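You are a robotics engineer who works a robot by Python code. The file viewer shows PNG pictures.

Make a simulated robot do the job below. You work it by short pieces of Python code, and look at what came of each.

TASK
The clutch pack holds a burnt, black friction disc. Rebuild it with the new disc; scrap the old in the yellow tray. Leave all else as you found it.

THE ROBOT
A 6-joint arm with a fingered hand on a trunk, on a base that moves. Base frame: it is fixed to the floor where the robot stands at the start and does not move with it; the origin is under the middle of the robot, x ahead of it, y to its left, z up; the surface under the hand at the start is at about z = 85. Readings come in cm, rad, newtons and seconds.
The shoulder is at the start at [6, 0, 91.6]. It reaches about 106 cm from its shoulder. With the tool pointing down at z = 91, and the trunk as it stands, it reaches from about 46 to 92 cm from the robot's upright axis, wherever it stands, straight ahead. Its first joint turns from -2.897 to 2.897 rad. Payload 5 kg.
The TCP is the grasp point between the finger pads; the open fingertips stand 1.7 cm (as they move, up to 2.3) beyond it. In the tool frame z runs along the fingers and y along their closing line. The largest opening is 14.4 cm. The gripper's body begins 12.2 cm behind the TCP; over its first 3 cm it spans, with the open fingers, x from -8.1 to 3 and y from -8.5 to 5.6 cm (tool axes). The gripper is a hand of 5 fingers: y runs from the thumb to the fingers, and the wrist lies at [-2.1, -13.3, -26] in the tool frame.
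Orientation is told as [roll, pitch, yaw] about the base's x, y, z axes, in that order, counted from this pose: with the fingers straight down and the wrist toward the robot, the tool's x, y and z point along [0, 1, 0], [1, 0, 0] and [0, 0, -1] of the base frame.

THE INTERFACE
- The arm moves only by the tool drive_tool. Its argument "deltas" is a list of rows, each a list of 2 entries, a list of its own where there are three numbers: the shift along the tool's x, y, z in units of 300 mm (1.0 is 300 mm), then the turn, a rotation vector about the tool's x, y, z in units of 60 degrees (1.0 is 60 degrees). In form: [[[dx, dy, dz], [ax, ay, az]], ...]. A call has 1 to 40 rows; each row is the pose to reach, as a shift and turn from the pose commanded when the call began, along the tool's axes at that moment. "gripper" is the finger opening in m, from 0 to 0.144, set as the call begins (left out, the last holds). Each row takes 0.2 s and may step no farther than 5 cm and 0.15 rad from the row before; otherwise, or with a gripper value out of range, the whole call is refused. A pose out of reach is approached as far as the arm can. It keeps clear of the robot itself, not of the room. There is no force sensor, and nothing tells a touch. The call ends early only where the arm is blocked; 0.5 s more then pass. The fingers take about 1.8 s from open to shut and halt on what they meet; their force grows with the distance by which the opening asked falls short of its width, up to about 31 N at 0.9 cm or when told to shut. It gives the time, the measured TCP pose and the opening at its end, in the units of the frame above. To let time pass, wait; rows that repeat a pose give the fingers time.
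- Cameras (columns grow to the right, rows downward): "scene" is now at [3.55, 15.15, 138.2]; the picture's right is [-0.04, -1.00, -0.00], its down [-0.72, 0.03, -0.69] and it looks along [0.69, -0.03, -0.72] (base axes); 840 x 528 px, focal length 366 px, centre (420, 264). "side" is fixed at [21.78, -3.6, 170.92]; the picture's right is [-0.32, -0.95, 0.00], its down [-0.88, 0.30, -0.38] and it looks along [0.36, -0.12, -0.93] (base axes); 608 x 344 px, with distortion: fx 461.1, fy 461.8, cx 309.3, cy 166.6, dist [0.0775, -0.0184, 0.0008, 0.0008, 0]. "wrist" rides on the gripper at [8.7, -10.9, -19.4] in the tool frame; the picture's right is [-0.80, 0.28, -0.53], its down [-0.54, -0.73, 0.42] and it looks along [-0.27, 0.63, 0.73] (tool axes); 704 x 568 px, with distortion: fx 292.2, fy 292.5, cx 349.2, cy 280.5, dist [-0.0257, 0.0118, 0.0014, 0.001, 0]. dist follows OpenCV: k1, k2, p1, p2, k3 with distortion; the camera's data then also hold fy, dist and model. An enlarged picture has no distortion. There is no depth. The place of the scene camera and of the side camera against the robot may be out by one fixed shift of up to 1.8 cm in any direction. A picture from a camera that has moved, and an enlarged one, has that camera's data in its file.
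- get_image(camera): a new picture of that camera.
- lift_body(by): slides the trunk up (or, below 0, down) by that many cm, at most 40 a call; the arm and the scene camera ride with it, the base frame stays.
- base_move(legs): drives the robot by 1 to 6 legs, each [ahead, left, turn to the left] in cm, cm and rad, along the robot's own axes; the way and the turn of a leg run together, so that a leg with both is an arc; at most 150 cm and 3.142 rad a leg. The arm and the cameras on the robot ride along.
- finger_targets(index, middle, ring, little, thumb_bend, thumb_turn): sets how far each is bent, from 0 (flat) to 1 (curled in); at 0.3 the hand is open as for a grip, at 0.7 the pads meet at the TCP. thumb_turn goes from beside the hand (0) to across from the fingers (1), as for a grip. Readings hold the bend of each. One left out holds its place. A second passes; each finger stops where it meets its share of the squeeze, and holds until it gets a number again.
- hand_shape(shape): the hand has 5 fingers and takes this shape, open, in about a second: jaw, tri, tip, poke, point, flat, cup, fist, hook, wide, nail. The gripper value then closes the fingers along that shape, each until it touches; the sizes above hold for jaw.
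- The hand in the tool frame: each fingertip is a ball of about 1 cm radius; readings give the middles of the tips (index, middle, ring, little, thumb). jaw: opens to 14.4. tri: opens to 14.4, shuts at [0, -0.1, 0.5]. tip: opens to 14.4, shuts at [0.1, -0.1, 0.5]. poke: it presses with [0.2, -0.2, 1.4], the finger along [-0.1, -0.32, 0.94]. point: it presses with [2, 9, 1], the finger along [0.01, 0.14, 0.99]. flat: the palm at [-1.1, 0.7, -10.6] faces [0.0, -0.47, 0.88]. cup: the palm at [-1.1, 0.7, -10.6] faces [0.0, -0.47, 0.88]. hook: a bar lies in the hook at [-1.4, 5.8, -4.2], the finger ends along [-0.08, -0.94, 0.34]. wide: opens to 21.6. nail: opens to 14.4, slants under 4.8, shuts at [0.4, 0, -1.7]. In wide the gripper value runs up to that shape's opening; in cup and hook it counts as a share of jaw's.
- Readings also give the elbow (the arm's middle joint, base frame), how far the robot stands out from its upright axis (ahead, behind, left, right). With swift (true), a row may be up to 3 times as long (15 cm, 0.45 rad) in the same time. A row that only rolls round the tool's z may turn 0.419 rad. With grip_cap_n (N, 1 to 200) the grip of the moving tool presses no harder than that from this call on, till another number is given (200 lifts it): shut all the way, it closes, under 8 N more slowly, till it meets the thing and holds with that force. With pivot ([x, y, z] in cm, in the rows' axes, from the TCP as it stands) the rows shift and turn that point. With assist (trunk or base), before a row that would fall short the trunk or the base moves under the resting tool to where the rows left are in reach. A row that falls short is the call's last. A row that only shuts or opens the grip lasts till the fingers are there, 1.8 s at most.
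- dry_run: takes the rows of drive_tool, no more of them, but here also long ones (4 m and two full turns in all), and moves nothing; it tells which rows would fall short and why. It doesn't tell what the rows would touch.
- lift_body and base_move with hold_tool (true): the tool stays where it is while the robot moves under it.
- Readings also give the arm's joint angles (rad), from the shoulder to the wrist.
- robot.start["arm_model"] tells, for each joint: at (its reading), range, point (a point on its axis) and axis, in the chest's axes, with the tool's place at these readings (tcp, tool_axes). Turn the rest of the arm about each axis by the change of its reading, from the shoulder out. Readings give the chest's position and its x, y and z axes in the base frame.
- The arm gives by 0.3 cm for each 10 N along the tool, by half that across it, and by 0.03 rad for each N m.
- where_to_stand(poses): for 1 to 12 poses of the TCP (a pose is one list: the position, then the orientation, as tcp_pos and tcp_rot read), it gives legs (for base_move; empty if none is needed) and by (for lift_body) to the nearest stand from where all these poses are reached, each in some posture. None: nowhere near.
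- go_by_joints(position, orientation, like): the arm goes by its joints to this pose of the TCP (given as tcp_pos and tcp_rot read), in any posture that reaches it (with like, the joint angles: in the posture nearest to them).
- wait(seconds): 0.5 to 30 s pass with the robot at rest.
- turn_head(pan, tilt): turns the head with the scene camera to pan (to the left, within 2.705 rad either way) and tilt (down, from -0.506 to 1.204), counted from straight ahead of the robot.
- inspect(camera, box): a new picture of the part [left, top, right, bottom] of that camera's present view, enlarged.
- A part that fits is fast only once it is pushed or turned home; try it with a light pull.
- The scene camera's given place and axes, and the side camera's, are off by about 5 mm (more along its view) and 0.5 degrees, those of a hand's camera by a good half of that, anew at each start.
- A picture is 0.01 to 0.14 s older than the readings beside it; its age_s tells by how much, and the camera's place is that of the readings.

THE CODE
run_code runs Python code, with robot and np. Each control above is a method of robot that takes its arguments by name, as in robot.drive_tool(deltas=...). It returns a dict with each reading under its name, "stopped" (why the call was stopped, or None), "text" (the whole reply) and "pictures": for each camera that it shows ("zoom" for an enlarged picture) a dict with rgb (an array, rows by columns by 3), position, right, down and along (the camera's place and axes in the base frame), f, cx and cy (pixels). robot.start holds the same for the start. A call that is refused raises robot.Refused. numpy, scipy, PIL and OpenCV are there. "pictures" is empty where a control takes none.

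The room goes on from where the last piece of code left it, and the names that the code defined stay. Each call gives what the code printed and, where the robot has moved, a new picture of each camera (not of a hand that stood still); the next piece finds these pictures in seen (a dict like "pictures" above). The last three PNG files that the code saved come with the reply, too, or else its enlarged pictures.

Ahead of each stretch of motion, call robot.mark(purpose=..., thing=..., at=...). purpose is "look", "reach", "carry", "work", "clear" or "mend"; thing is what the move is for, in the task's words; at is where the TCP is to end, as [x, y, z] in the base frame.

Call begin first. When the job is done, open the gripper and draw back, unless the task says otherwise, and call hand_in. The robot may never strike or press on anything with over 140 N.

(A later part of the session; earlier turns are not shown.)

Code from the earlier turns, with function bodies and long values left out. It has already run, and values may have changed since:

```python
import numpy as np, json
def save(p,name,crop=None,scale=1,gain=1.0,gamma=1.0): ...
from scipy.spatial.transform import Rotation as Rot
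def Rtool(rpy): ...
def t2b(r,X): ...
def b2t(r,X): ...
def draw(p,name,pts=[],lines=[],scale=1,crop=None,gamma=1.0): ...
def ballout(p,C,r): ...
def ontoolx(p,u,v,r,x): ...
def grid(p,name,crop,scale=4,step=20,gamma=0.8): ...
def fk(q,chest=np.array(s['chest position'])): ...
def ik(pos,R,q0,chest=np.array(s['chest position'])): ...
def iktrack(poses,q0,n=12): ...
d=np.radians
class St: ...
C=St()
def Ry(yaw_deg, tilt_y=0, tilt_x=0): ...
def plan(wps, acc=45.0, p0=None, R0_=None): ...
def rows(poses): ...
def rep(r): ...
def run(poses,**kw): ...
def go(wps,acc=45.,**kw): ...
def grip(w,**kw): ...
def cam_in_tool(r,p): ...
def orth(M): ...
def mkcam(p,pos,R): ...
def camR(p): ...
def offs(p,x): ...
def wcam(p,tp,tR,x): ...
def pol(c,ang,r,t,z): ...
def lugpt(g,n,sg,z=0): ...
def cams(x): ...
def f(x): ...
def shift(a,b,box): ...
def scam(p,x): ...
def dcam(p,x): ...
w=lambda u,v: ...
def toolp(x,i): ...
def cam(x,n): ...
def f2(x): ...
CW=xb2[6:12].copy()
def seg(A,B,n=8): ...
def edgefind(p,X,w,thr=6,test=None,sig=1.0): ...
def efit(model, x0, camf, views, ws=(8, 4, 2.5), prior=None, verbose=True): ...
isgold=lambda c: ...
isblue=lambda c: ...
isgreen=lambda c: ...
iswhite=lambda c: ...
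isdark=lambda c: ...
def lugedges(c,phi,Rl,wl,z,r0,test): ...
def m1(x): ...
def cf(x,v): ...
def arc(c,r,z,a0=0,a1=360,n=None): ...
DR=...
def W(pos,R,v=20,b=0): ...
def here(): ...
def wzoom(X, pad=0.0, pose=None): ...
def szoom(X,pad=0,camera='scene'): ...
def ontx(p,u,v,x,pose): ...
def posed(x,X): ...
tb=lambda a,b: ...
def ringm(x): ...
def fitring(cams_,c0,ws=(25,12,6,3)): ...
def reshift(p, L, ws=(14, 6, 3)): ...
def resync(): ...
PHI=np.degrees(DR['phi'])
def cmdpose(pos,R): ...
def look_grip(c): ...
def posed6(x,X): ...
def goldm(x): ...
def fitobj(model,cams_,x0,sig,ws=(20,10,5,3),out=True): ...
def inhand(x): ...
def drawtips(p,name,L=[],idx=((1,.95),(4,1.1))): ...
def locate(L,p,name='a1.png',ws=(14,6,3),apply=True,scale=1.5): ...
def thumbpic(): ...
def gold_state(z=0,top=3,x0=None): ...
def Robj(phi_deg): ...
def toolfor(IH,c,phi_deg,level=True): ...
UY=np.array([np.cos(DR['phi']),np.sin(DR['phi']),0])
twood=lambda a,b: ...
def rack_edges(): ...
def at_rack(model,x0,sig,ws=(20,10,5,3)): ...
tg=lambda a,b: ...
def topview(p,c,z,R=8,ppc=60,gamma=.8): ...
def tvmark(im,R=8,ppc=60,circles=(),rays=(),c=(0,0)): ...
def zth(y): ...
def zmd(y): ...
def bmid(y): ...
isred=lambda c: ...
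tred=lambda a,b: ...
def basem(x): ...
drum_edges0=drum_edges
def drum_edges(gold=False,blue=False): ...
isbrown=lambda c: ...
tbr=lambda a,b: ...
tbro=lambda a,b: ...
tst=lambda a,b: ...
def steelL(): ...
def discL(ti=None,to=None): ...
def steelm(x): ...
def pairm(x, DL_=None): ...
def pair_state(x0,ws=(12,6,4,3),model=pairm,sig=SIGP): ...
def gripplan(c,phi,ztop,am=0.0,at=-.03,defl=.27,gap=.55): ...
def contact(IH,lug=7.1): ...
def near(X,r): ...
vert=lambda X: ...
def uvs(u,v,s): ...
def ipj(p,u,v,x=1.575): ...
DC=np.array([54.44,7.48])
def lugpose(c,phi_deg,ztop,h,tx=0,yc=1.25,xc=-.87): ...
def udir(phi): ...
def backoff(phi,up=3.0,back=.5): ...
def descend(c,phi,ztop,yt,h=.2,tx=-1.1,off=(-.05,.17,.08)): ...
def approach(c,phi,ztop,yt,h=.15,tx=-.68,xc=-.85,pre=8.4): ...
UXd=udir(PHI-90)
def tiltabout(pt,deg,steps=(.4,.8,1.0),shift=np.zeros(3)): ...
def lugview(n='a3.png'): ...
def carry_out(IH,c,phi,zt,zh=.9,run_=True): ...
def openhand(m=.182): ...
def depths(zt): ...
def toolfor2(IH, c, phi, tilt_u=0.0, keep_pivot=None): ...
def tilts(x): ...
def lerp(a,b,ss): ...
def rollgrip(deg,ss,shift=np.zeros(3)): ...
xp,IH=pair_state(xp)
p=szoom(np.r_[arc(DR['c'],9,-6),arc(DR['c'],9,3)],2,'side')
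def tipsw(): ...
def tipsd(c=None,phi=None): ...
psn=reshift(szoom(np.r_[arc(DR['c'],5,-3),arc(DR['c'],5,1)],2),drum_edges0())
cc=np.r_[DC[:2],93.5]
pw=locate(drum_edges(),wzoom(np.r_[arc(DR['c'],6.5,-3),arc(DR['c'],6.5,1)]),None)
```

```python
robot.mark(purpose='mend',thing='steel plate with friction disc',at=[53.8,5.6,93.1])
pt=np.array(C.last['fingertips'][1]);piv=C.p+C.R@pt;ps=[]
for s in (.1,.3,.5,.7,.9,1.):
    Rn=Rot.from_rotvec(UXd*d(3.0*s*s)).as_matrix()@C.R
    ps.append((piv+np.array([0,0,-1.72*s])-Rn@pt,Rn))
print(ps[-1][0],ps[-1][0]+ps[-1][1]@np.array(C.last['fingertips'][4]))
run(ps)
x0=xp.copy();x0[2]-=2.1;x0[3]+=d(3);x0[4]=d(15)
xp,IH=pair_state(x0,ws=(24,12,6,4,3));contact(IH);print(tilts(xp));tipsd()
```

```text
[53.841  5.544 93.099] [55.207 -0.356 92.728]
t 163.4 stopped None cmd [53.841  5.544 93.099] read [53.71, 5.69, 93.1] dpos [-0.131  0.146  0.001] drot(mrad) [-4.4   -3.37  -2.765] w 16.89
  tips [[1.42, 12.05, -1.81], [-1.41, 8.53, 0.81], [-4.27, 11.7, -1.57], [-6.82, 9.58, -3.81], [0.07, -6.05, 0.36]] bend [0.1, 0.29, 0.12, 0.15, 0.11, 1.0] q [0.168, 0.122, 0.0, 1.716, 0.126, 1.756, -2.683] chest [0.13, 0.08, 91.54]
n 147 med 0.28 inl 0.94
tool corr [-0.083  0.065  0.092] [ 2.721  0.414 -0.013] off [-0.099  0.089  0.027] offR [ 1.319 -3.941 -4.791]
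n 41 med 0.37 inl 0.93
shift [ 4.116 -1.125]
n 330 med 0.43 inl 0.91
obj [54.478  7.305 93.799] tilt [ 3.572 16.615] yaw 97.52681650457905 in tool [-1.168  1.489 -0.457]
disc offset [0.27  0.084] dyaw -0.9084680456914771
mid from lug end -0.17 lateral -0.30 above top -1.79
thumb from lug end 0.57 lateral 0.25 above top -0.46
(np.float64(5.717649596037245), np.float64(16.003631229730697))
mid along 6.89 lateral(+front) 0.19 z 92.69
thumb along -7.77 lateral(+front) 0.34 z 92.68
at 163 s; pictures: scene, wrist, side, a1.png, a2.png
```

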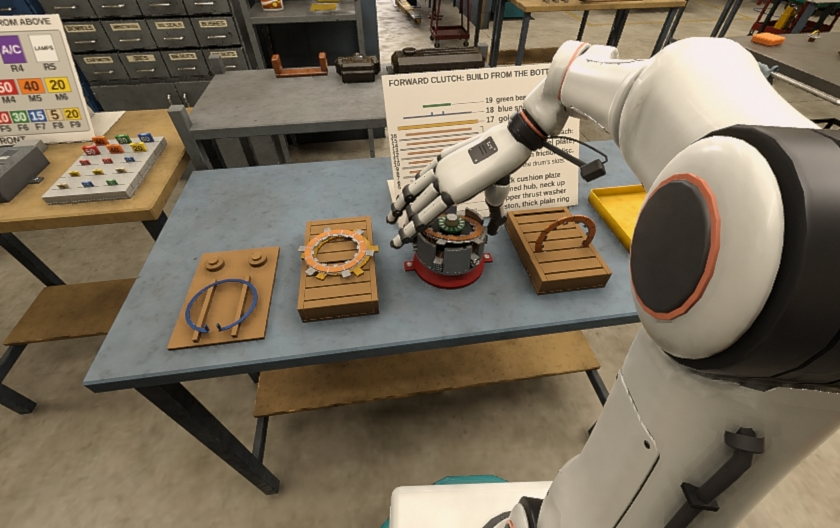

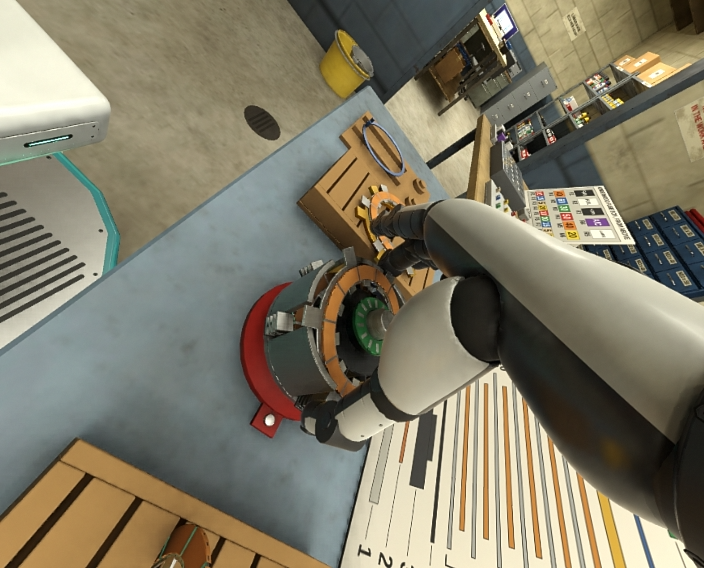

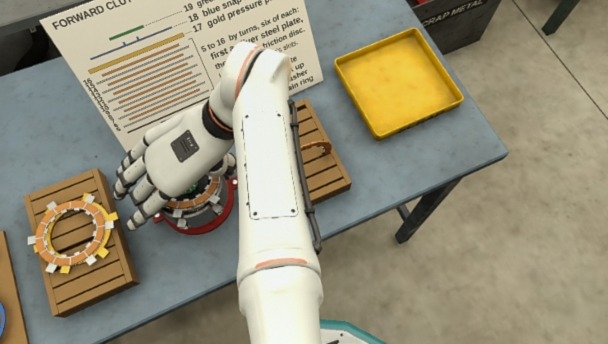

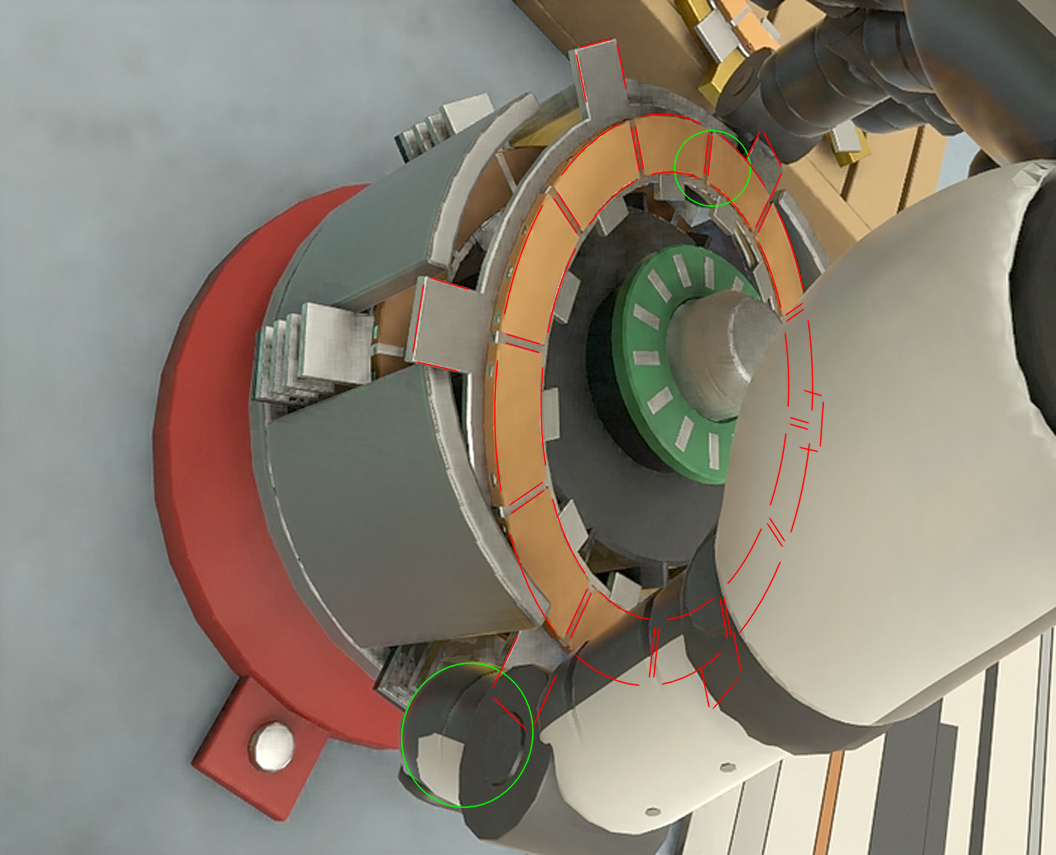

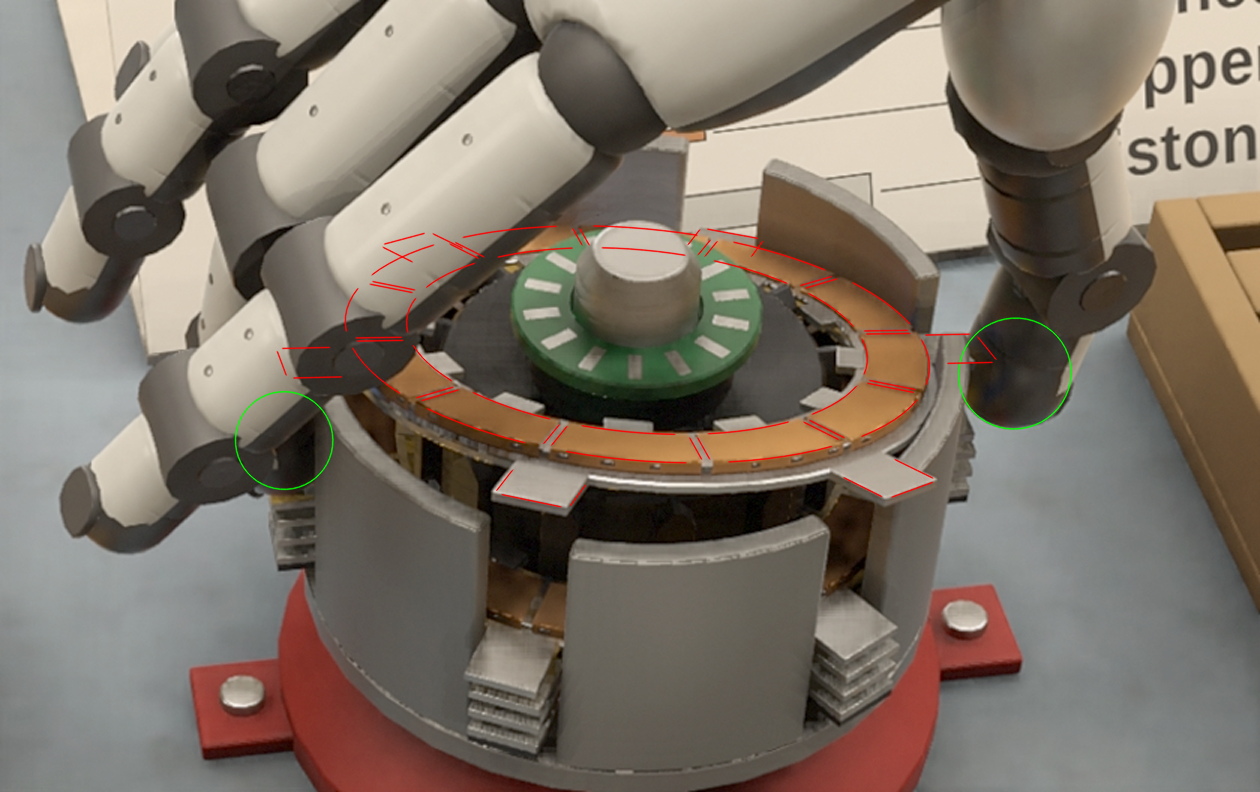

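```python
rep(robot.finger_targets(middle=0.185))
ft=np.array(C.last['fingertips']);tp,tR=here();th=tp+tR@ft[4]
Rf=Ry(PHI+5.5)
# thumb ball ends 8.45 from the drum axis, same height
tgt=np.r_[DC[:2],92.75]-UY*8.35
pn=tgt-Rf@ft[4]
ps=lerp((C.p,C.R),cmdpose(pn,Rf),(.2,.45,.7,.9,1.))
print([np.round((p+C.off+C.offR@R@ft[1]-np.r_[DC[:2],0])@np.c_[UY,-UXd,[0,0,1]],2) for p,R in ps])
run(ps);tipsd()
x0=np.r_[DC[0],DC[1],92.0,0,0,d(PHI),0,0,0]
xp,IH=pair_state(x0,ws=(12,6,4,3));print(tilts(xp));lugview()
```

```text
t 165.1 stopped None cmd [53.841  5.544 93.099] read [53.86, 5.63, 93.14] dpos [0.019 0.086 0.041] drot(mrad) [-4.405 -3.363 -5.765] w 16.98
  tips [[1.42, 12.05, -1.81], [-1.41, 10.95, 0.18], [-4.27, 11.7, -1.57], [-6.82, 9.58, -3.81], [0.12, -6.17, 0.27]] bend [0.1, 0.19, 0.12, 0.15, 0.15, 1.0] q [0.168, 0.124, 0.0, 1.716, 0.127, 1.754, -2.681] chest [0.12, 0.07, 91.54]
[array([ 9.19,  0.44, 93.24]), array([ 9.08,  0.34, 93.12]), array([ 8.97,  0.24, 92.99]), array([ 8.88,  0.16, 92.89]), array([ 8.84,  0.12, 92.84])]
t 166.6 stopped None cmd [54.325  5.154 92.993] read [54.18, 5.26, 92.94] dpos [-0.145  0.106 -0.053] drot(mrad) [-2.131  2.468 -0.788] w 16.89
  tips [[1.42, 12.05, -1.81], [-1.52, 11.14, 0.1], [-4.37, 11.84, -1.58], [-6.82, 9.58, -3.81], [0.17, -6.09, 0.31]] bend [0.1, 0.18, 0.12, 0.15, 0.16, 1.0] q [0.134, 0.258, 0.0, 1.546, -0.035, 1.943, -2.618] chest [0.14, 0.07, 91.54]
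mid along 9.04 lateral(+front) 0.03 z 92.92
thumb along -8.28 lateral(+front) 0.06 z 92.71
n 170 med 0.36 inl 0.95
tool corr [ 0.028  0.065 -0.114] [0.942 5.476 0.028] off [-0.07   0.154 -0.087] offR [ 1.806  6.949 -2.759]
n 58 med 0.43 inl 0.79
shift [ 4.    -1.296]
n 297 med 0.36 inl 0.93
obj [54.421  7.587 91.984] tilt [-0.192  0.147] yaw 96.47868615905216 in tool [-0.658  2.189  0.922]
disc offset [ 0.051 -0.165] dyaw 1.5621201144242989
(np.float64(-0.17384772746133106), np.float64(0.16753093371791888))
at 167 s; pictures: scene, wrist, side, a1.png, a2.png, a3.png
```

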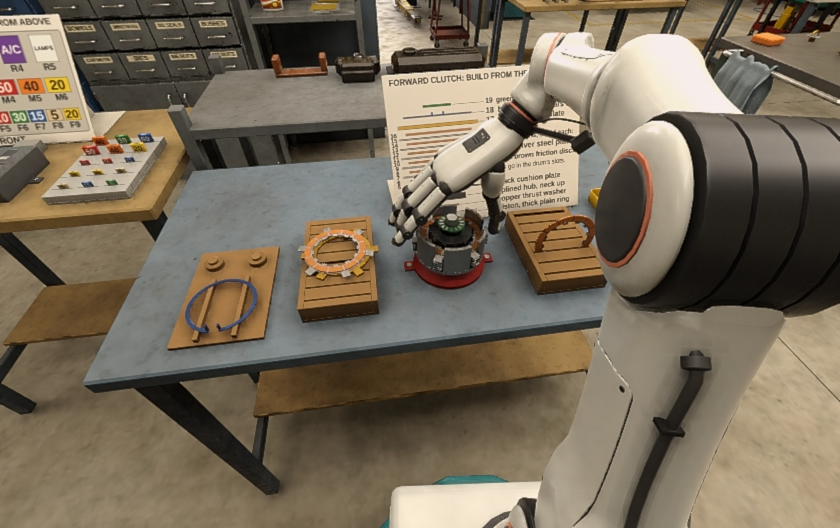

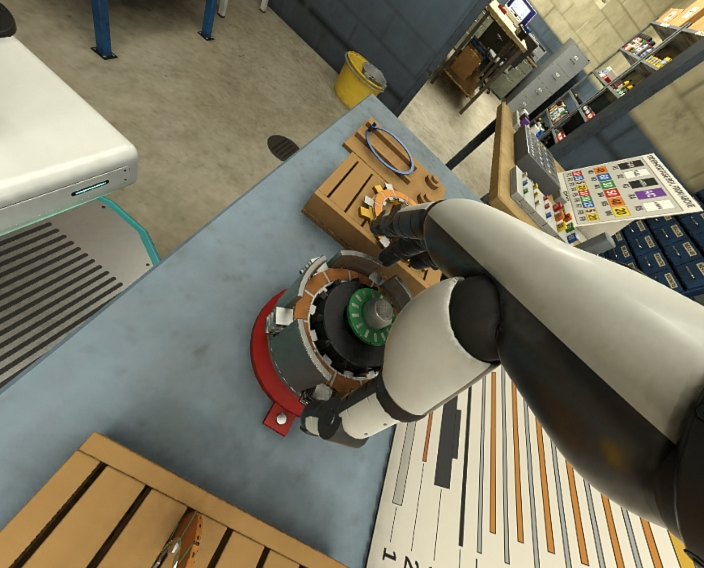

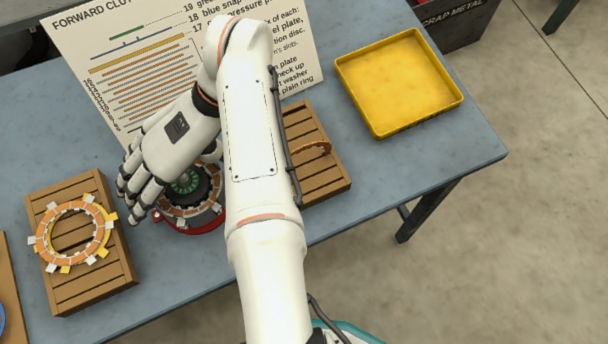

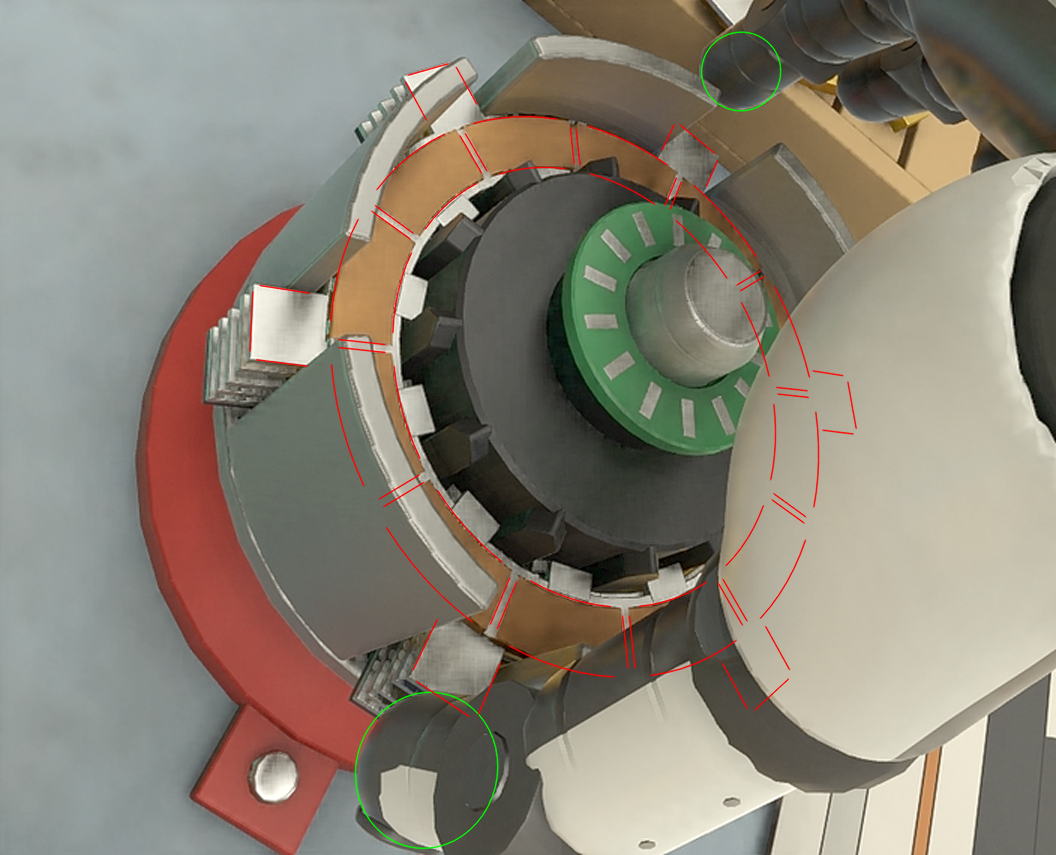

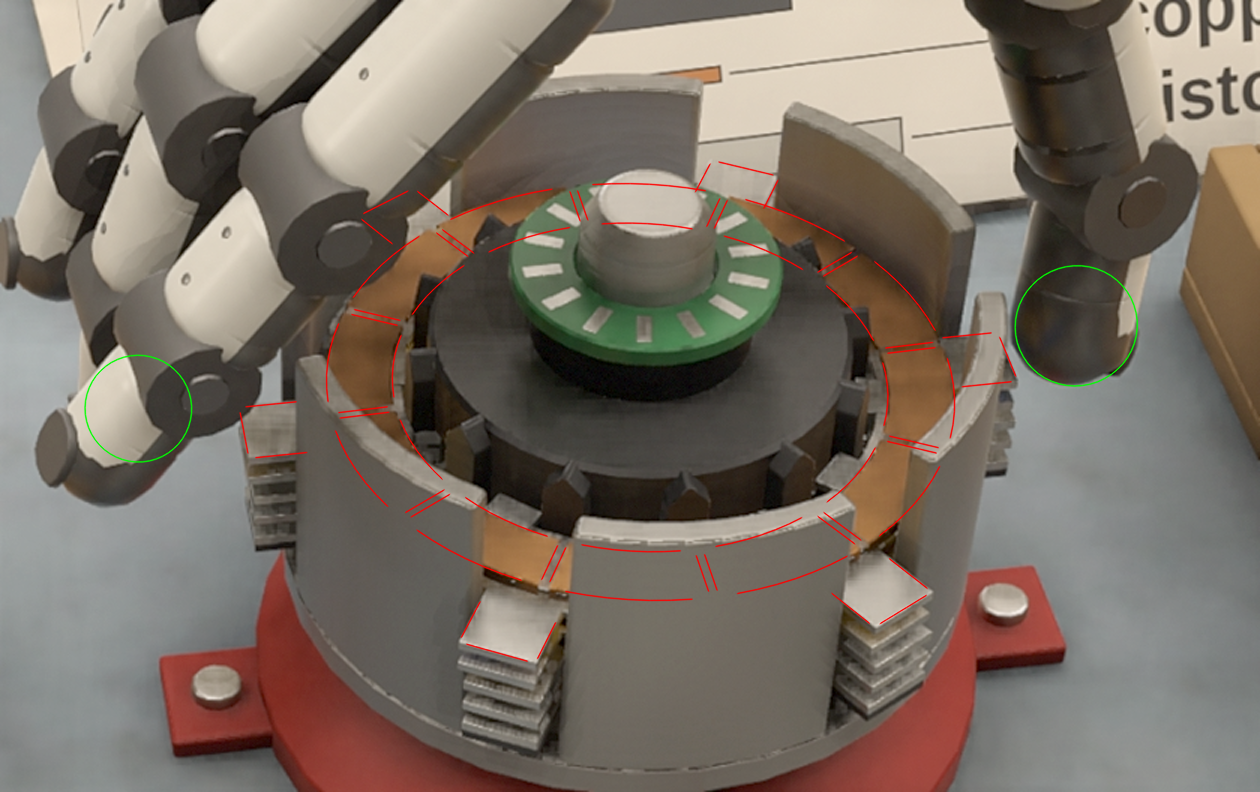

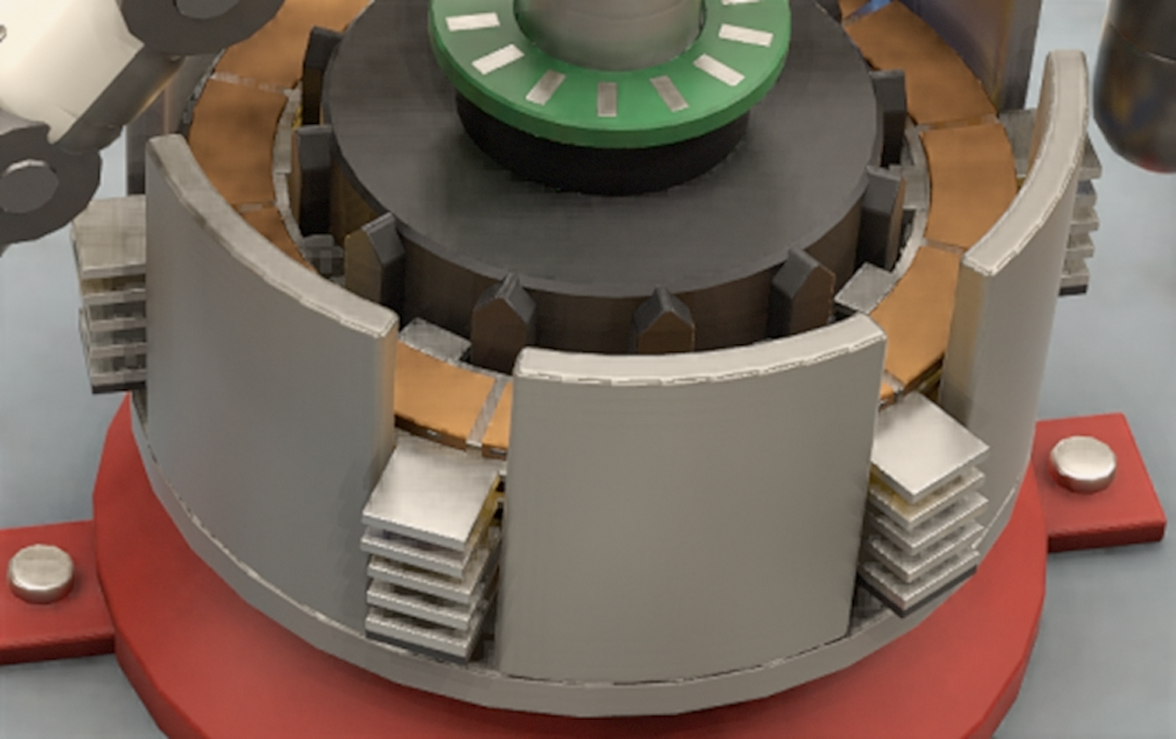

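```python
for i,(a,b,r) in enumerate(C.log):
    print(i,r['t'],np.round(a,2),r['tcp_rot'],r['shape'][:3],r['fingertips'][1],r['fingertips'][4],r['bend'][1],r['bend'][4])
```

```text
.17 93.72] [0.002, 0.009, 1.784] fin [-1.59, 10.23, 0.24] [0.04, -6.85, 0.49] 0.22 0.12
46 66.2 [53.77  6.17 93.72] [0.002, 0.008, 1.784] fin [-1.48, 8.71, 0.53] [0.02, -7.17, 0.53] 0.28 0.09
47 67.2 [53.85  6.25 95.32] [0.001, 0.009, 1.786] fin [-1.64, 8.5, 0.49] [-0.02, -7.32, 0.49] 0.29 0.08
48 68.7 [53.77  6.3  99.22] [0.001, 0.006, 1.784] fin [-1.74, 8.44, 0.4] [-0.07, -7.42, 0.42] 0.29 0.08
49 72.3 [52.87 26.85 89.81] [0.001, 0.008, 1.792] fin [-1.74, 8.44, 0.4] [-0.07, -7.42, 0.42] 0.29 0.08
50 73.2 [52.87 26.85 89.81] [0.001, 0.01, 1.792] fin [-1.61, 10.57, 0.17] [0.06, -7.4, 0.41] 0.21 0.14
51 76.6 [54.1   5.25 96.66] [0.001, 0.008, 1.792] fin [-1.61, 10.57, 0.17] [0.06, -7.4, 0.41] 0.21 0.14
52 77.8 [53.65  6.97 93.12] [0.005, -0.01, 1.784] fin [-1.61, 10.57, 0.17] [0.13, -7.61, 0.39] 0.21 0.13
53 79.1 [53.65  6.97 93.12] [0.003, -0.012, 1.781] fin [-1.67, 8.17, 0.53] [0.06, -7.71, 0.35] 0.3 0.11
54 80.0 [53.65  6.97 93.12] [0.004, -0.021, 1.784] fin [-1.58, 7.41, 0.44] [0.07, -7.96, 0.27] 0.34 0.1
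55 81.3 [53.62  7.23 94.22] [0.003, -0.017, 1.782] fin [-1.54, 7.9, 0.49] [0.06, -7.58, 0.35] 0.32 0.13
56 82.2 [53.62  7.23 94.22] [0.003, -0.017, 1.782] fin [-1.63, 9.92, 0.35] [0.06, -7.58, 0.35] 0.23 0.14
57 83.5 [53.7   6.85 92.86] [0.004, -0.014, 1.781] fin [-1.63, 9.92, 0.35] [0.06, -7.58, 0.35] 0.23 0.14
58 84.8 [53.7   6.85 92.86] [0.004, -0.016, 1.781] fin [-1.56, 8.2, 0.62] [0.02, -7.6, 0.49] 0.3 0.12
59 85.5 [53.7   6.85 92.86] [0.003, -0.017, 1.783] fin [-1.58, 7.82, 0.63] [0.08, -7.51, 0.34] 0.31 0.12
60 86.8 [53.7   6.79 93.86] [0.003, -0.019, 1.781] fin [-1.57, 7.68, 0.64] [0.1, -7.43, 0.39] 0.33 0.13
61 88.0 [53.7   6.79 93.86] [0.003, -0.017, 1.781] fin [-1.6, 9.25, 0.32] [0.1, -7.43, 0.39] 0.26 0.13
62 89.1 [53.78  6.45 92.73] [0.0, -0.005, 1.794] fin [-1.57, 9.89, 0.25] [0.14, -7.49, 0.39] 0.23 0.14
63 90.0 [53.78  6.45 92.73] [0.001, -0.007, 1.791] fin [-1.59, 7.95, 0.66] [0.14, -7.49, 0.39] 0.32 0.12
64 90.9 [53.72  7.   92.73] [0.001, -0.004, 1.79] fin [-1.46, 7.58, 0.68] [0.12, -7.7, 0.39] 0.33 0.13
65 92.2 [53.72  7.   93.93] [0.001, -0.004, 1.79] fin [-1.58, 7.31, 0.74] [0.09, -7.44, 0.5] 0.35 0.15
66 93.3 [53.74  6.84 93.34] [-0.007, 0.046, 1.795] fin [-1.59, 7.1, 0.67] [0.09, -7.44, 0.5] 0.36 0.15
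67 94.2 [53.74  6.84 93.34] [-0.001, 0.066, 1.794] fin [-1.49, 9.24, 0.63] [0.13, -7.54, 0.51] 0.26 0.15
68 95.2 [53.77  6.73 96.66] [-0.004, 0.003, 1.787] fin [-1.54, 9.26, 0.51] [0.13, -7.38, 0.49] 0.26 0.15
69 96.7 [53.77  6.73 96.66] [-0.003, 0.003, 1.787] jaw [-1.51, 5.34, 0.47] [0.01, -5.3, 0.41] 0.46 0.47
70 98.0 [53.77  6.73 96.66] [-0.003, 0.003, 1.787] fin [-1.49, 10.2, 0.1] [0.02, -5.69, 0.42] 0.22 0.44
71 99.5 [54.17  4.66 92.62] [-0.003, 0.005, 1.787] fin [-1.56, 10.88, 0.11] [0.02, -5.69, 0.42] 0.19 0.14
72 100.0 [54.37  4.68 92.56] [-0.003, 0.003, 1.787] fin [-1.56, 10.88, 0.11] [0.05, -5.64, 0.39] 0.19 0.14
73 101.1 [54.37  4.68 92.56] [-0.004, -0.006, 1.789] fin [-1.62, 9.46, 0.53] [-0.01, -5.81, 0.37] 0.25 0.13
74 102.1 [54.25  5.67 92.56] [-0.001, 0.005, 1.787] fin [-1.58, 9.01, 0.65] [-0.02, -6.23, 0.39] 0.26 0.09
75 103.3 [54.17  5.62 93.96] [-0.001, 0.003, 1.787] fin [-1.69, 8.9, 0.7] [-0.06, -6.09, 0.4] 0.27 0.08
76 104.8 [54.17  5.62 93.96] [-0.001, 0.003, 1.787] fin [-1.69, 8.9, 0.7] [-0.06, -6.09, 0.4] 0.27 0.08
77 106.5 [54.18  5.59 95.29] [0.152, 0.014, 1.79] fin [-1.53, 8.45, 0.86] [-0.11, -5.68, 0.51] 0.29 0.17
78 108.2 [54.1   5.78 95.05] [0.008, 0.063, 1.783] fin [-1.57, 8.11, 0.86] [-0.15, -5.41, 0.5] 0.3 0.32
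79 109.1 [54.1   5.78 95.05] [0.008, 0.063, 1.781] fin [-1.62, 10.87, 0.18] [-0.16, -5.48, 0.57] 0.19 0.13
80 110.4 [54.11  4.51 92.56] [0.0, -0.003, 1.789] fin [-1.49, 10.81, -0.1] [-0.16, -5.48, 0.57] 0.19 0.12
81 111.4 [54.11  4.51 92.56] [-0.001, -0.007, 1.791] fin [-1.59, 9.44, 0.51] [-0.1, -5.69, 0.55] 0.25 0.11
82 112.3 [53.95  5.58 92.56] [-0.005, -0.003, 1.787] fin [-1.61, 9.2, 0.69] [0.04, -6.09, 0.36] 0.26 0.07
83 113.0 [53.91  5.47 93.11] [-0.003, -0.003, 1.789] fin [-1.61, 9.2, 0.69] [-0.04, -6.03, 0.51] 0.26 0.08
84 113.8 [53.97  5.28 93.71] [-0.003, -0.003, 1.789] fin [-1.61, 9.2, 0.69] [-0.04, -6.03, 0.51] 0.26 0.08
85 114.9 [53.95  5.39 95.41] [-0.005, -0.003, 1.789] fin [-1.6, 9.11, 0.69] [-0.04, -6.03, 0.51] 0.26 0.08
86 115.8 [53.95  5.42 96.41] [-0.003, -0.003, 1.789] fin [-1.6, 9.11, 0.69] [-0.04, -6.03, 0.51] 0.26 0.08
87 118.8 [52.52 26.36 91.11] [-0.06, 0.017, 1.541] fin [-1.6, 9.11, 0.69] [-0.04, -6.03, 0.51] 0.26 0.08
88 120.4 [52.69 26.53 90.14] [-0.06, 0.017, 1.541] fin [-1.6, 9.11, 0.69] [-0.04, -6.03, 0.51] 0.26 0.08
89 121.4 [52.69 26.53 90.14] [-0.06, 0.016, 1.541] fin [-1.62, 10.92, 0.09] [-0.06, -6.04, 0.52] 0.19 0.12
90 122.5 [52.62 26.04 93.14] [-0.06, 0.016, 1.541] fin [-1.59, 10.83, 0.07] [-0.06, -6.04, 0.52] 0.19 0.11
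91 124.6 [54.19  4.07 98.51] [0.0, -0.024, 1.777] jaw [-1.65, 5.27, 0.51] [-0.02, -5.3, 0.39] 0.47 0.47
92 125.8 [54.19  4.07 98.51] [0.001, -0.02, 1.775] fin [-1.59, 10.15, 0.16] [-0.02, -5.3, 0.39] 0.23 0.48
93 127.4 [54.15  4.37 92.05] [0.0, -0.017, 1.795] fin [-1.63, 10.89, 0.01] [-0.02, -5.39, 0.39] 0.19 0.15
94 127.8 [54.04  4.36 92.05] [-0.002, -0.017, 1.795] fin [-1.63, 10.89, 0.01] [-0.02, -5.39, 0.39] 0.19 0.15
95 128.8 [54.04  4.36 92.05] [-0.002, -0.027, 1.798] fin [-1.57, 9.72, 0.49] [0.11, -5.56, 0.4] 0.24 0.14
96 130.0 [53.93  5.31 92.05] [-0.003, -0.025, 1.797] fin [-1.61, 9.29, 0.51] [0.11, -5.84, 0.47] 0.25 0.1
97 131.4 [53.93  5.31 92.65] [-0.004, -0.019, 1.795] fin [-1.67, 9.27, 0.71] [0.11, -5.84, 0.47] 0.26 0.1
98 132.5 [53.89  5.39 92.3 ] [-0.004, 0.012, 1.795] fin [-1.74, 9.18, 0.54] [0.11, -5.84, 0.47] 0.26 0.1
99 134.1 [53.89  5.35 92.74] [0.002, -0.005, 1.797] fin [-1.69, 8.77, 0.67] [-0.01, -5.48, 0.43] 0.27 0.13
100 135.0 [53.89  5.35 92.74] [0.002, -0.01, 1.794] fin [-1.88, 11.1, 0.07] [0.16, -5.71, 0.35] 0.18 0.14
101 136.3 [54.03  4.47 92.39] [0.0, -0.002, 1.784] fin [-1.67, 11.08, 0.04] [-0.08, -5.62, 0.41] 0.18 0.14
102 137.6 [54.03  4.68 92.08] [-0.003, 0.01, 1.783] fin [-1.51, 11.24, 0.03] [-0.08, -5.62, 0.41] 0.18 0.15
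103 138.8 [54.03  4.68 92.08] [-0.003, 0.003, 1.784] fin [-1.56, 9.69, 0.53] [-0.02, -5.84, 0.41] 0.24 0.11
104 139.7 [53.96  5.55 92.15] [-0.003, -0.01, 1.786] fin [-1.63, 9.21, 0.68] [0.12, -6.05, 0.38] 0.26 0.1
105 140.5 [53.94  5.43 92.75] [-0.003, -0.008, 1.786] fin [-1.59, 8.99, 0.68] [0.1, -5.93, 0.39] 0.26 0.1
106 142.0 [53.97  5.43 93.1 ] [-0.003, -0.01, 1.786] fin [-1.59, 8.99, 0.68] [0.1, -5.93, 0.39] 0.26 0.1
107 143.7 [53.94  5.43 94.3 ] [-0.003, -0.01, 1.786] fin [-1.59, 8.99, 0.68] [0.1, -5.93, 0.39] 0.26 0.1
108 147.3 [53.72 26.33 91.53] [-0.055, 0.005, 2.016] fin [-1.49, 6.94, 0.99] [-0.02, -5.32, 0.36] 0.36 0.32
109 148.9 [53.72 26.33 94.53] [-0.046, 0.029, 2.017] fin [-1.55, 6.87, 1.01] [-0.02, -5.32, 0.36] 0.36 0.32
110 151.2 [54.17  4.14 98.55] [-0.001, -0.002, 1.789] jaw [-1.55, 5.19, 0.61] [-0.02, -5.32, 0.36] 0.47 0.47
111 152.5 [54.17  4.14 98.55] [0.0, 0.003, 1.789] fin [-1.66, 10.32, 0.0] [0.01, -5.43, 0.37] 0.22 0.44
112 154.1 [54.02  4.46 91.98] [0.002, 0.005, 1.779] fin [-1.61, 11.14, -0.12] [0.01, -5.43, 0.37] 0.18 0.14
113 155.3 [54.02  4.46 91.98] [0.002, -0.003, 1.782] fin [-1.6, 9.66, 0.5] [0.1, -5.58, 0.43] 0.24 0.13
114 157.2 [53.98  5.35 92.39] [0.0, -0.07, 1.782] fin [-1.54, 8.95, 0.68] [0.01, -5.95, 0.36] 0.27 0.11
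115 158.7 [54.    5.42 92.9 ] [0.004, -0.023, 1.784] fin [-1.5, 8.83, 0.7] [-0.01, -6.0, 0.28] 0.27 0.11
116 160.8 [54.    5.5  95.39] [0.008, 0.02, 1.783] fin [-1.5, 8.72, 0.87] [-0.02, -6.06, 0.3] 0.28 0.11
117 162.0 [53.84  5.58 95.27] [-0.166, 0.037, 1.782] fin [-1.41, 8.53, 0.81] [-0.02, -6.06, 0.3] 0.29 0.11
118 163.4 [53.84  5.54 93.1 ] [-0.173, -0.008, 1.784] fin [-1.41, 8.53, 0.81] [0.07, -6.05, 0.36] 0.29 0.11
119 165.1 [53.84  5.54 93.1 ] [-0.173, -0.008, 1.781] fin [-1.41, 10.95, 0.18] [0.12, -6.17, 0.27] 0.19 0.15
120 166.6 [54.32  5.15 92.99] [0.007, 0.002, 1.787] fin [-1.52, 11.14, 0.1] [0.17, -6.09, 0.31] 0.18 0.16
at 167 s; pictures: none, as the robot has not moved
```

```python
import linecache,re
ks=[k for k in linecache.cache if not k.endswith('.py')]
print(len(ks),ks[:3])
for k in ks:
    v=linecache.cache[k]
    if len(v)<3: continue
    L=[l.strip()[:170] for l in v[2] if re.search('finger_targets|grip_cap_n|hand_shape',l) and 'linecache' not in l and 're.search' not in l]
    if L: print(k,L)
for i,(a,b,r) in enumerate(C.log[:46]):
    if i>17: print(i,r['t'],np.round(a,2),r['tcp_rot'][1],r['shape'][:3],r['fingertips'][1],r['fingertips'][4],r['bend'][1],r['bend'][4])
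```

```text
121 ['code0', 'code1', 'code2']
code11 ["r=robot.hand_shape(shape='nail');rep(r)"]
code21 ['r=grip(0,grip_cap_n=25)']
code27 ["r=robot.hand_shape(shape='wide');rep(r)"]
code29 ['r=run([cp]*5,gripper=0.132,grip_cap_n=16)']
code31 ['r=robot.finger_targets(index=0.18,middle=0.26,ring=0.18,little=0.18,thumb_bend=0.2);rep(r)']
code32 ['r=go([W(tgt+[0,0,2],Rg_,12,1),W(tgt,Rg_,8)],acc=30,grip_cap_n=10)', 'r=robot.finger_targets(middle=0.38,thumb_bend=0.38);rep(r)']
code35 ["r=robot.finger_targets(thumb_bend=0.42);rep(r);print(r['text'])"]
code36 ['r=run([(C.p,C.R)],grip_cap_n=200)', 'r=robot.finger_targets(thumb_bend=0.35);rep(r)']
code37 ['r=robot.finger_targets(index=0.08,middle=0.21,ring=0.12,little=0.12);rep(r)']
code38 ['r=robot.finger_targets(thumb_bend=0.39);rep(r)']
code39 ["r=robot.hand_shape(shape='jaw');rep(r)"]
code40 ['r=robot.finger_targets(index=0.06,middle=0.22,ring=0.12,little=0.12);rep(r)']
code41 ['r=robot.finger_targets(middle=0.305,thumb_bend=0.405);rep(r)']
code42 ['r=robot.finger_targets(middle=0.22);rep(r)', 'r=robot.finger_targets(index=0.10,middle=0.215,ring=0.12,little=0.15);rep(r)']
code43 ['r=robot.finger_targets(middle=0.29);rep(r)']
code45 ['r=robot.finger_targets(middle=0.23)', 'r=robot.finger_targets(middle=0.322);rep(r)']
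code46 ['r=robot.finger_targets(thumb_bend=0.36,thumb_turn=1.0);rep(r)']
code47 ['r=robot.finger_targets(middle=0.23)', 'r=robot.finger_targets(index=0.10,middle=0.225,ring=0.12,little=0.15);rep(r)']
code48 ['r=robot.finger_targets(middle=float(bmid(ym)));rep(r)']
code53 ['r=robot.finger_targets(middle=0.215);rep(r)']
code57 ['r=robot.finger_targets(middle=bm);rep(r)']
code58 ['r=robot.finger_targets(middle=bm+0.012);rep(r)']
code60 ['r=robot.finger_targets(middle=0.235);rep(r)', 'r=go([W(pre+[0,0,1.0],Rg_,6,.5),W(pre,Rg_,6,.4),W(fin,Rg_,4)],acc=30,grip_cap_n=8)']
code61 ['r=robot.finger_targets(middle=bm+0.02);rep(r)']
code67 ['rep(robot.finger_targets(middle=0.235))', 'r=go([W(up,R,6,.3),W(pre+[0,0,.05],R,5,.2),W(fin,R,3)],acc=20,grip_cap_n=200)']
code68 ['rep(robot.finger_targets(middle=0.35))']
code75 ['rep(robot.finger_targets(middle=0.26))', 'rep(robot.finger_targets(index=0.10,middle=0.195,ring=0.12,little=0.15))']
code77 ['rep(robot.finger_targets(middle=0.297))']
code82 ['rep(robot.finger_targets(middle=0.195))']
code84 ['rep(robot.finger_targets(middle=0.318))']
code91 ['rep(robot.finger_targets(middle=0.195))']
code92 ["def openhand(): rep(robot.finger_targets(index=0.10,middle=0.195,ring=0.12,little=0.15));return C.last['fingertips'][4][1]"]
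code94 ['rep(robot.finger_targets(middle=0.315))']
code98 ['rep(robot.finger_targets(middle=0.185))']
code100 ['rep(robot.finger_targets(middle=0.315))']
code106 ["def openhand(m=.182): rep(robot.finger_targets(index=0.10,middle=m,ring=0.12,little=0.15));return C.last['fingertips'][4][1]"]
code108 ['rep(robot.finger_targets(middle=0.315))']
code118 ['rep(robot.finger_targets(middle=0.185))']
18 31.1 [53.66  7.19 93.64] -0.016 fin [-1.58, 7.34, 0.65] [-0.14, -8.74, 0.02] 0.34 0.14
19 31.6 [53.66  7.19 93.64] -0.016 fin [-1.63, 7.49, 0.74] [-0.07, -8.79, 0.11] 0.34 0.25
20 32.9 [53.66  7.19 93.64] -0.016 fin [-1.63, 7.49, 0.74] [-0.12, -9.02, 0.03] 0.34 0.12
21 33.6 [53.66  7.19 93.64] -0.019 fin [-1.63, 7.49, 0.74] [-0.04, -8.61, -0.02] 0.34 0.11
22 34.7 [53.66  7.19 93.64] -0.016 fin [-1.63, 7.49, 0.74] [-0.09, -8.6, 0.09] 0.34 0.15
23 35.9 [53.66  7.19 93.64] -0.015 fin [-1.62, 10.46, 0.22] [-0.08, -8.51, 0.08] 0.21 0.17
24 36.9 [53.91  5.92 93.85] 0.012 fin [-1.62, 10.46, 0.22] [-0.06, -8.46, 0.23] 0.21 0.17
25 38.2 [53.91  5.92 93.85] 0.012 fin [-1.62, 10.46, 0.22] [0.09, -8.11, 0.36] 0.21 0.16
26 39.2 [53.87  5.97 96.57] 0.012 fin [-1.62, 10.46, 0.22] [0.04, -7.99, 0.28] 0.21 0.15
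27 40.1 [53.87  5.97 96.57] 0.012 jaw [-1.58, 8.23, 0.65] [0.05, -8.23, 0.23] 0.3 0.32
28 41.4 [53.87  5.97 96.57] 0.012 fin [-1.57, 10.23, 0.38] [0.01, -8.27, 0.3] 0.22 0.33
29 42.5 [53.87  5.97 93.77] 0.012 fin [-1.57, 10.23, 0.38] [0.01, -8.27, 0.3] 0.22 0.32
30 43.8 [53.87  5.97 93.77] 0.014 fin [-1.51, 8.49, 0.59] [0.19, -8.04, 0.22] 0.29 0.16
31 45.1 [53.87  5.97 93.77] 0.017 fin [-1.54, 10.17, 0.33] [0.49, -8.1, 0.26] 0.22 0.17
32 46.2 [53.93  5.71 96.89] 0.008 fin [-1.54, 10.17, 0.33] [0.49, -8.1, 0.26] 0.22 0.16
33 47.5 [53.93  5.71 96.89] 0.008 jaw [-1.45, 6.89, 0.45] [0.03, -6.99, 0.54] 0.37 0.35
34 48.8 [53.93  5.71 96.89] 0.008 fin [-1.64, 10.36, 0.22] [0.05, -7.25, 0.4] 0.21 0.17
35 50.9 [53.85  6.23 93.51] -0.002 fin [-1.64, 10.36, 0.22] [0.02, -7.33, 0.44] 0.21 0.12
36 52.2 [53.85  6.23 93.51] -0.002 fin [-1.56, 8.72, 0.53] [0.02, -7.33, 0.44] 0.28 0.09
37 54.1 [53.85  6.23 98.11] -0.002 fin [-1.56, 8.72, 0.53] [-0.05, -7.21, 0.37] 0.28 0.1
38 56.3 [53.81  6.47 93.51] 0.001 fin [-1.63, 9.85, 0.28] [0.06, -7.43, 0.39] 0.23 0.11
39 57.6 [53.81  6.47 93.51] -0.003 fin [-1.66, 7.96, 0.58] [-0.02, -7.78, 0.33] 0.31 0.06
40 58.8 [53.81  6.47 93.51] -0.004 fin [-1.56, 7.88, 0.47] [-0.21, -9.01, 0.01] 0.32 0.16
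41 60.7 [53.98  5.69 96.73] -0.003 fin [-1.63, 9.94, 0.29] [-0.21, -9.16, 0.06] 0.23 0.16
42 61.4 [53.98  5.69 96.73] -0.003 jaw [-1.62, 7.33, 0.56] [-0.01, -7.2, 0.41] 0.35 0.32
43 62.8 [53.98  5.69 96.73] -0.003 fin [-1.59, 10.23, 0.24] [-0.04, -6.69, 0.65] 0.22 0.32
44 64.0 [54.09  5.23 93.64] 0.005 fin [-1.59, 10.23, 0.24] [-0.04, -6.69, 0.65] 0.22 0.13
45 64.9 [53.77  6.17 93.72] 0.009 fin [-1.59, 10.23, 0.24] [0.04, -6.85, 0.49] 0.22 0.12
at 167 s; pictures: none, as the robot has not moved
```

```python
robot.mark(purpose='mend',thing='steel plate with friction disc',at=[54.2,4.9,97.1])
tp,tR=here();Rf=Ry(PHI+5.5)
go([W(tp+[0,0,3.0],Rf,14)],acc=50)
go([W([54.25,4.9,97.15],Rf,5)],acc=20,gripper=.084)
yt=openhand();print(yt);tipsd()
pw=locate(drum_edges(),wzoom(np.r_[arc(DR['c'],7.5,-4),arc(DR['c'],7.5,1)]),None);tipsd()
psn=szoom(np.r_[arc(DR['c'],12,-3),arc(DR['c'],12,10)],2);drawtips(psn,'a2.png')
```

```text
t 167.7 stopped None cmd [54.325  5.154 95.993] read [54.22, 5.34, 96.05] dpos [-0.105  0.186  0.057] drot(mrad) [-2.124  6.094  4.235] w 16.89
  tips [[1.42, 12.05, -1.81], [-1.52, 11.11, -0.1], [-4.37, 11.84, -1.58], [-6.82, 9.58, -3.81], [0.17, -6.09, 0.31]] bend [0.1, 0.18, 0.12, 0.15, 0.16, 1.0] q [0.136, 0.243, 0.0, 1.491, -0.072, 2.016, -2.623] chest [0.14, 0.07, 91.53]
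t 168.7 stopped None cmd [54.32   4.746 97.237] read [54.26, 4.96, 97.16] dpos [-0.06   0.214 -0.077] drot(mrad) [-2.124  6.094  4.235] w 9.19
  tips [[0.81, 5.34, 0.62], [-1.48, 5.48, 0.53], [-3.91, 5.38, -0.06], [-6.1, 6.69, -2.0], [-0.02, -5.67, 0.55]] bend [0.46, 0.45, 0.46, 0.41, 0.43, 0.99] q [0.143, 0.243, 0.0, 1.461, -0.096, 2.059, -2.635] chest [0.14, 0.07, 91.54]
t 170.2 stopped None cmd [54.32   4.746 97.237] read [54.26, 4.98, 97.16] dpos [-0.06   0.234 -0.077] drot(mrad) [-2.555  8.047  4.227] w 13.8
  tips [[1.17, 10.5, -0.75], [-1.54, 10.47, 0.04], [-4.36, 10.7, -1.14], [-6.78, 9.19, -3.53], [0.01, -4.76, 0.51]] bend [0.2, 0.21, 0.18, 0.17, 0.48, 0.99] q [0.143, 0.243, 0.0, 1.459, -0.096, 2.061, -2.637] chest [0.14, 0.07, 91.54]
-4.76
mid along 8.03 lateral(+front) -0.04 z 97.11
thumb along -7.28 lateral(+front) 0.04 z 96.64
n 218 med 0.26 inl 0.92
tool corr [ 0.044 -0.007  0.092] [ 1.96   1.413 -0.019] off [-0.027  0.148  0.005] offR [2.413 8.454 2.226]
mid along 8.02 lateral(+front) -0.03 z 97.21
thumb along -7.29 lateral(+front) -0.02 z 96.73
at 170 s; pictures: scene, wrist, side, a2.png
```

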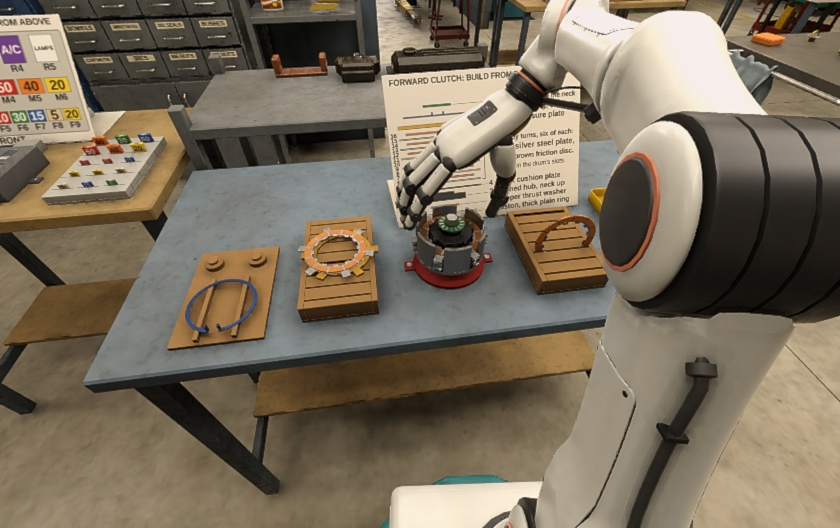

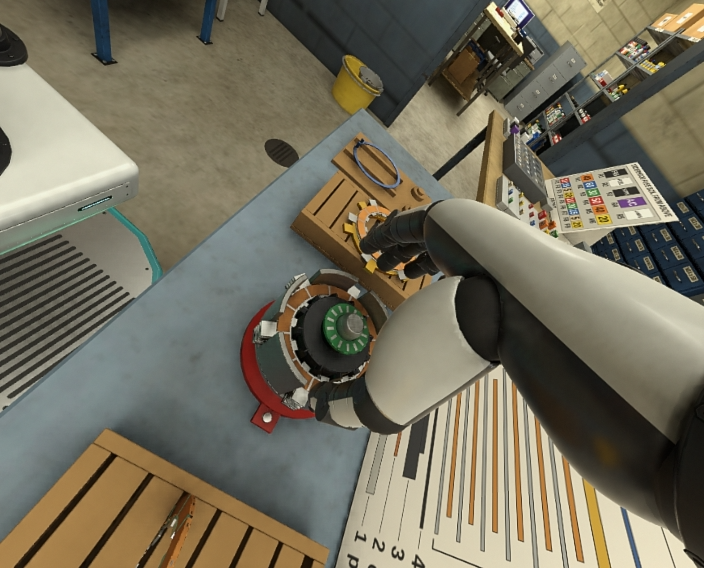

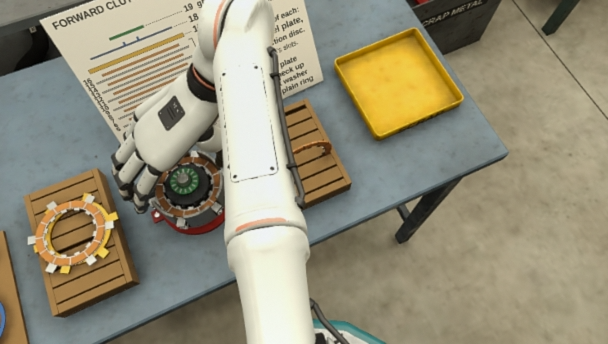

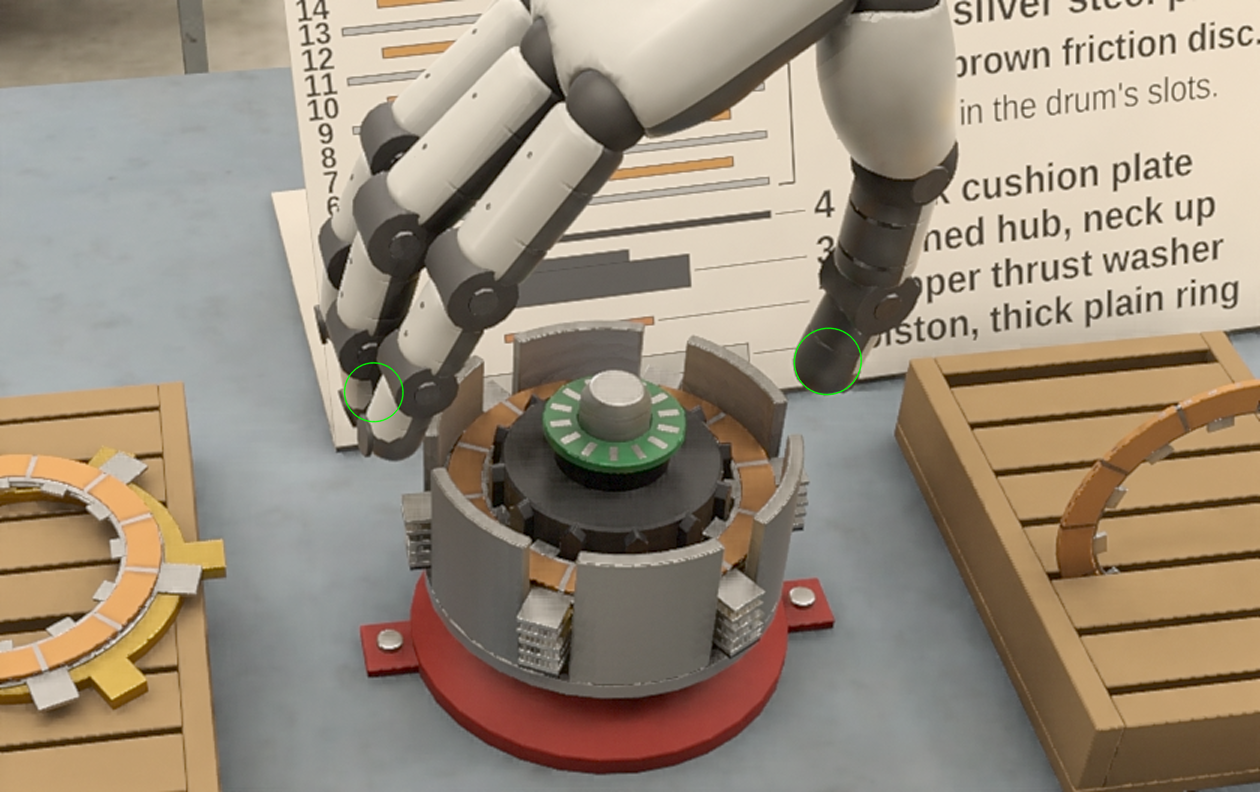

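```python
tp,tR=here();ft=np.array(C.last['fingertips'])
def fan(i,sg,angs=(0,10,20)):
    return [(np.array([tp+tR@ft[i],tp+tR@(ft[i]+2.6*np.array([0,sg*np.sin(d(a)),-np.cos(d(a))]))]),c) for a,c in zip(angs,[(255,0,0),(0,255,0),(0,128,255)])]
T=tipsw()
p1=szoom(near(T[1]+[0,0,1.5],3.2));draw(p1,'a1.png',lines=fan(1,1)+[(ballout(p1,T[1],.95),(0,255,0))],scale=1.2,gamma=.6)
p2=szoom(near(T[4]+[0,0,1.5],3.2));draw(p2,'a2.png',lines=fan(4,-1)+[(ballout(p2,T[4],1.1),(0,255,0))],scale=1.2,gamma=.6)
p3=wcam(wzoom(near(T[1]+[0,0,1.5],3.2)),tp,tR,CW);draw(p3,'a3.png',lines=fan(1,1)+[(ballout(p3,T[1],.95),(0,255,0))],scale=1.2,gamma=.5)
```

```text
at 170 s; pictures: a1.png, a2.png, a3.png
```

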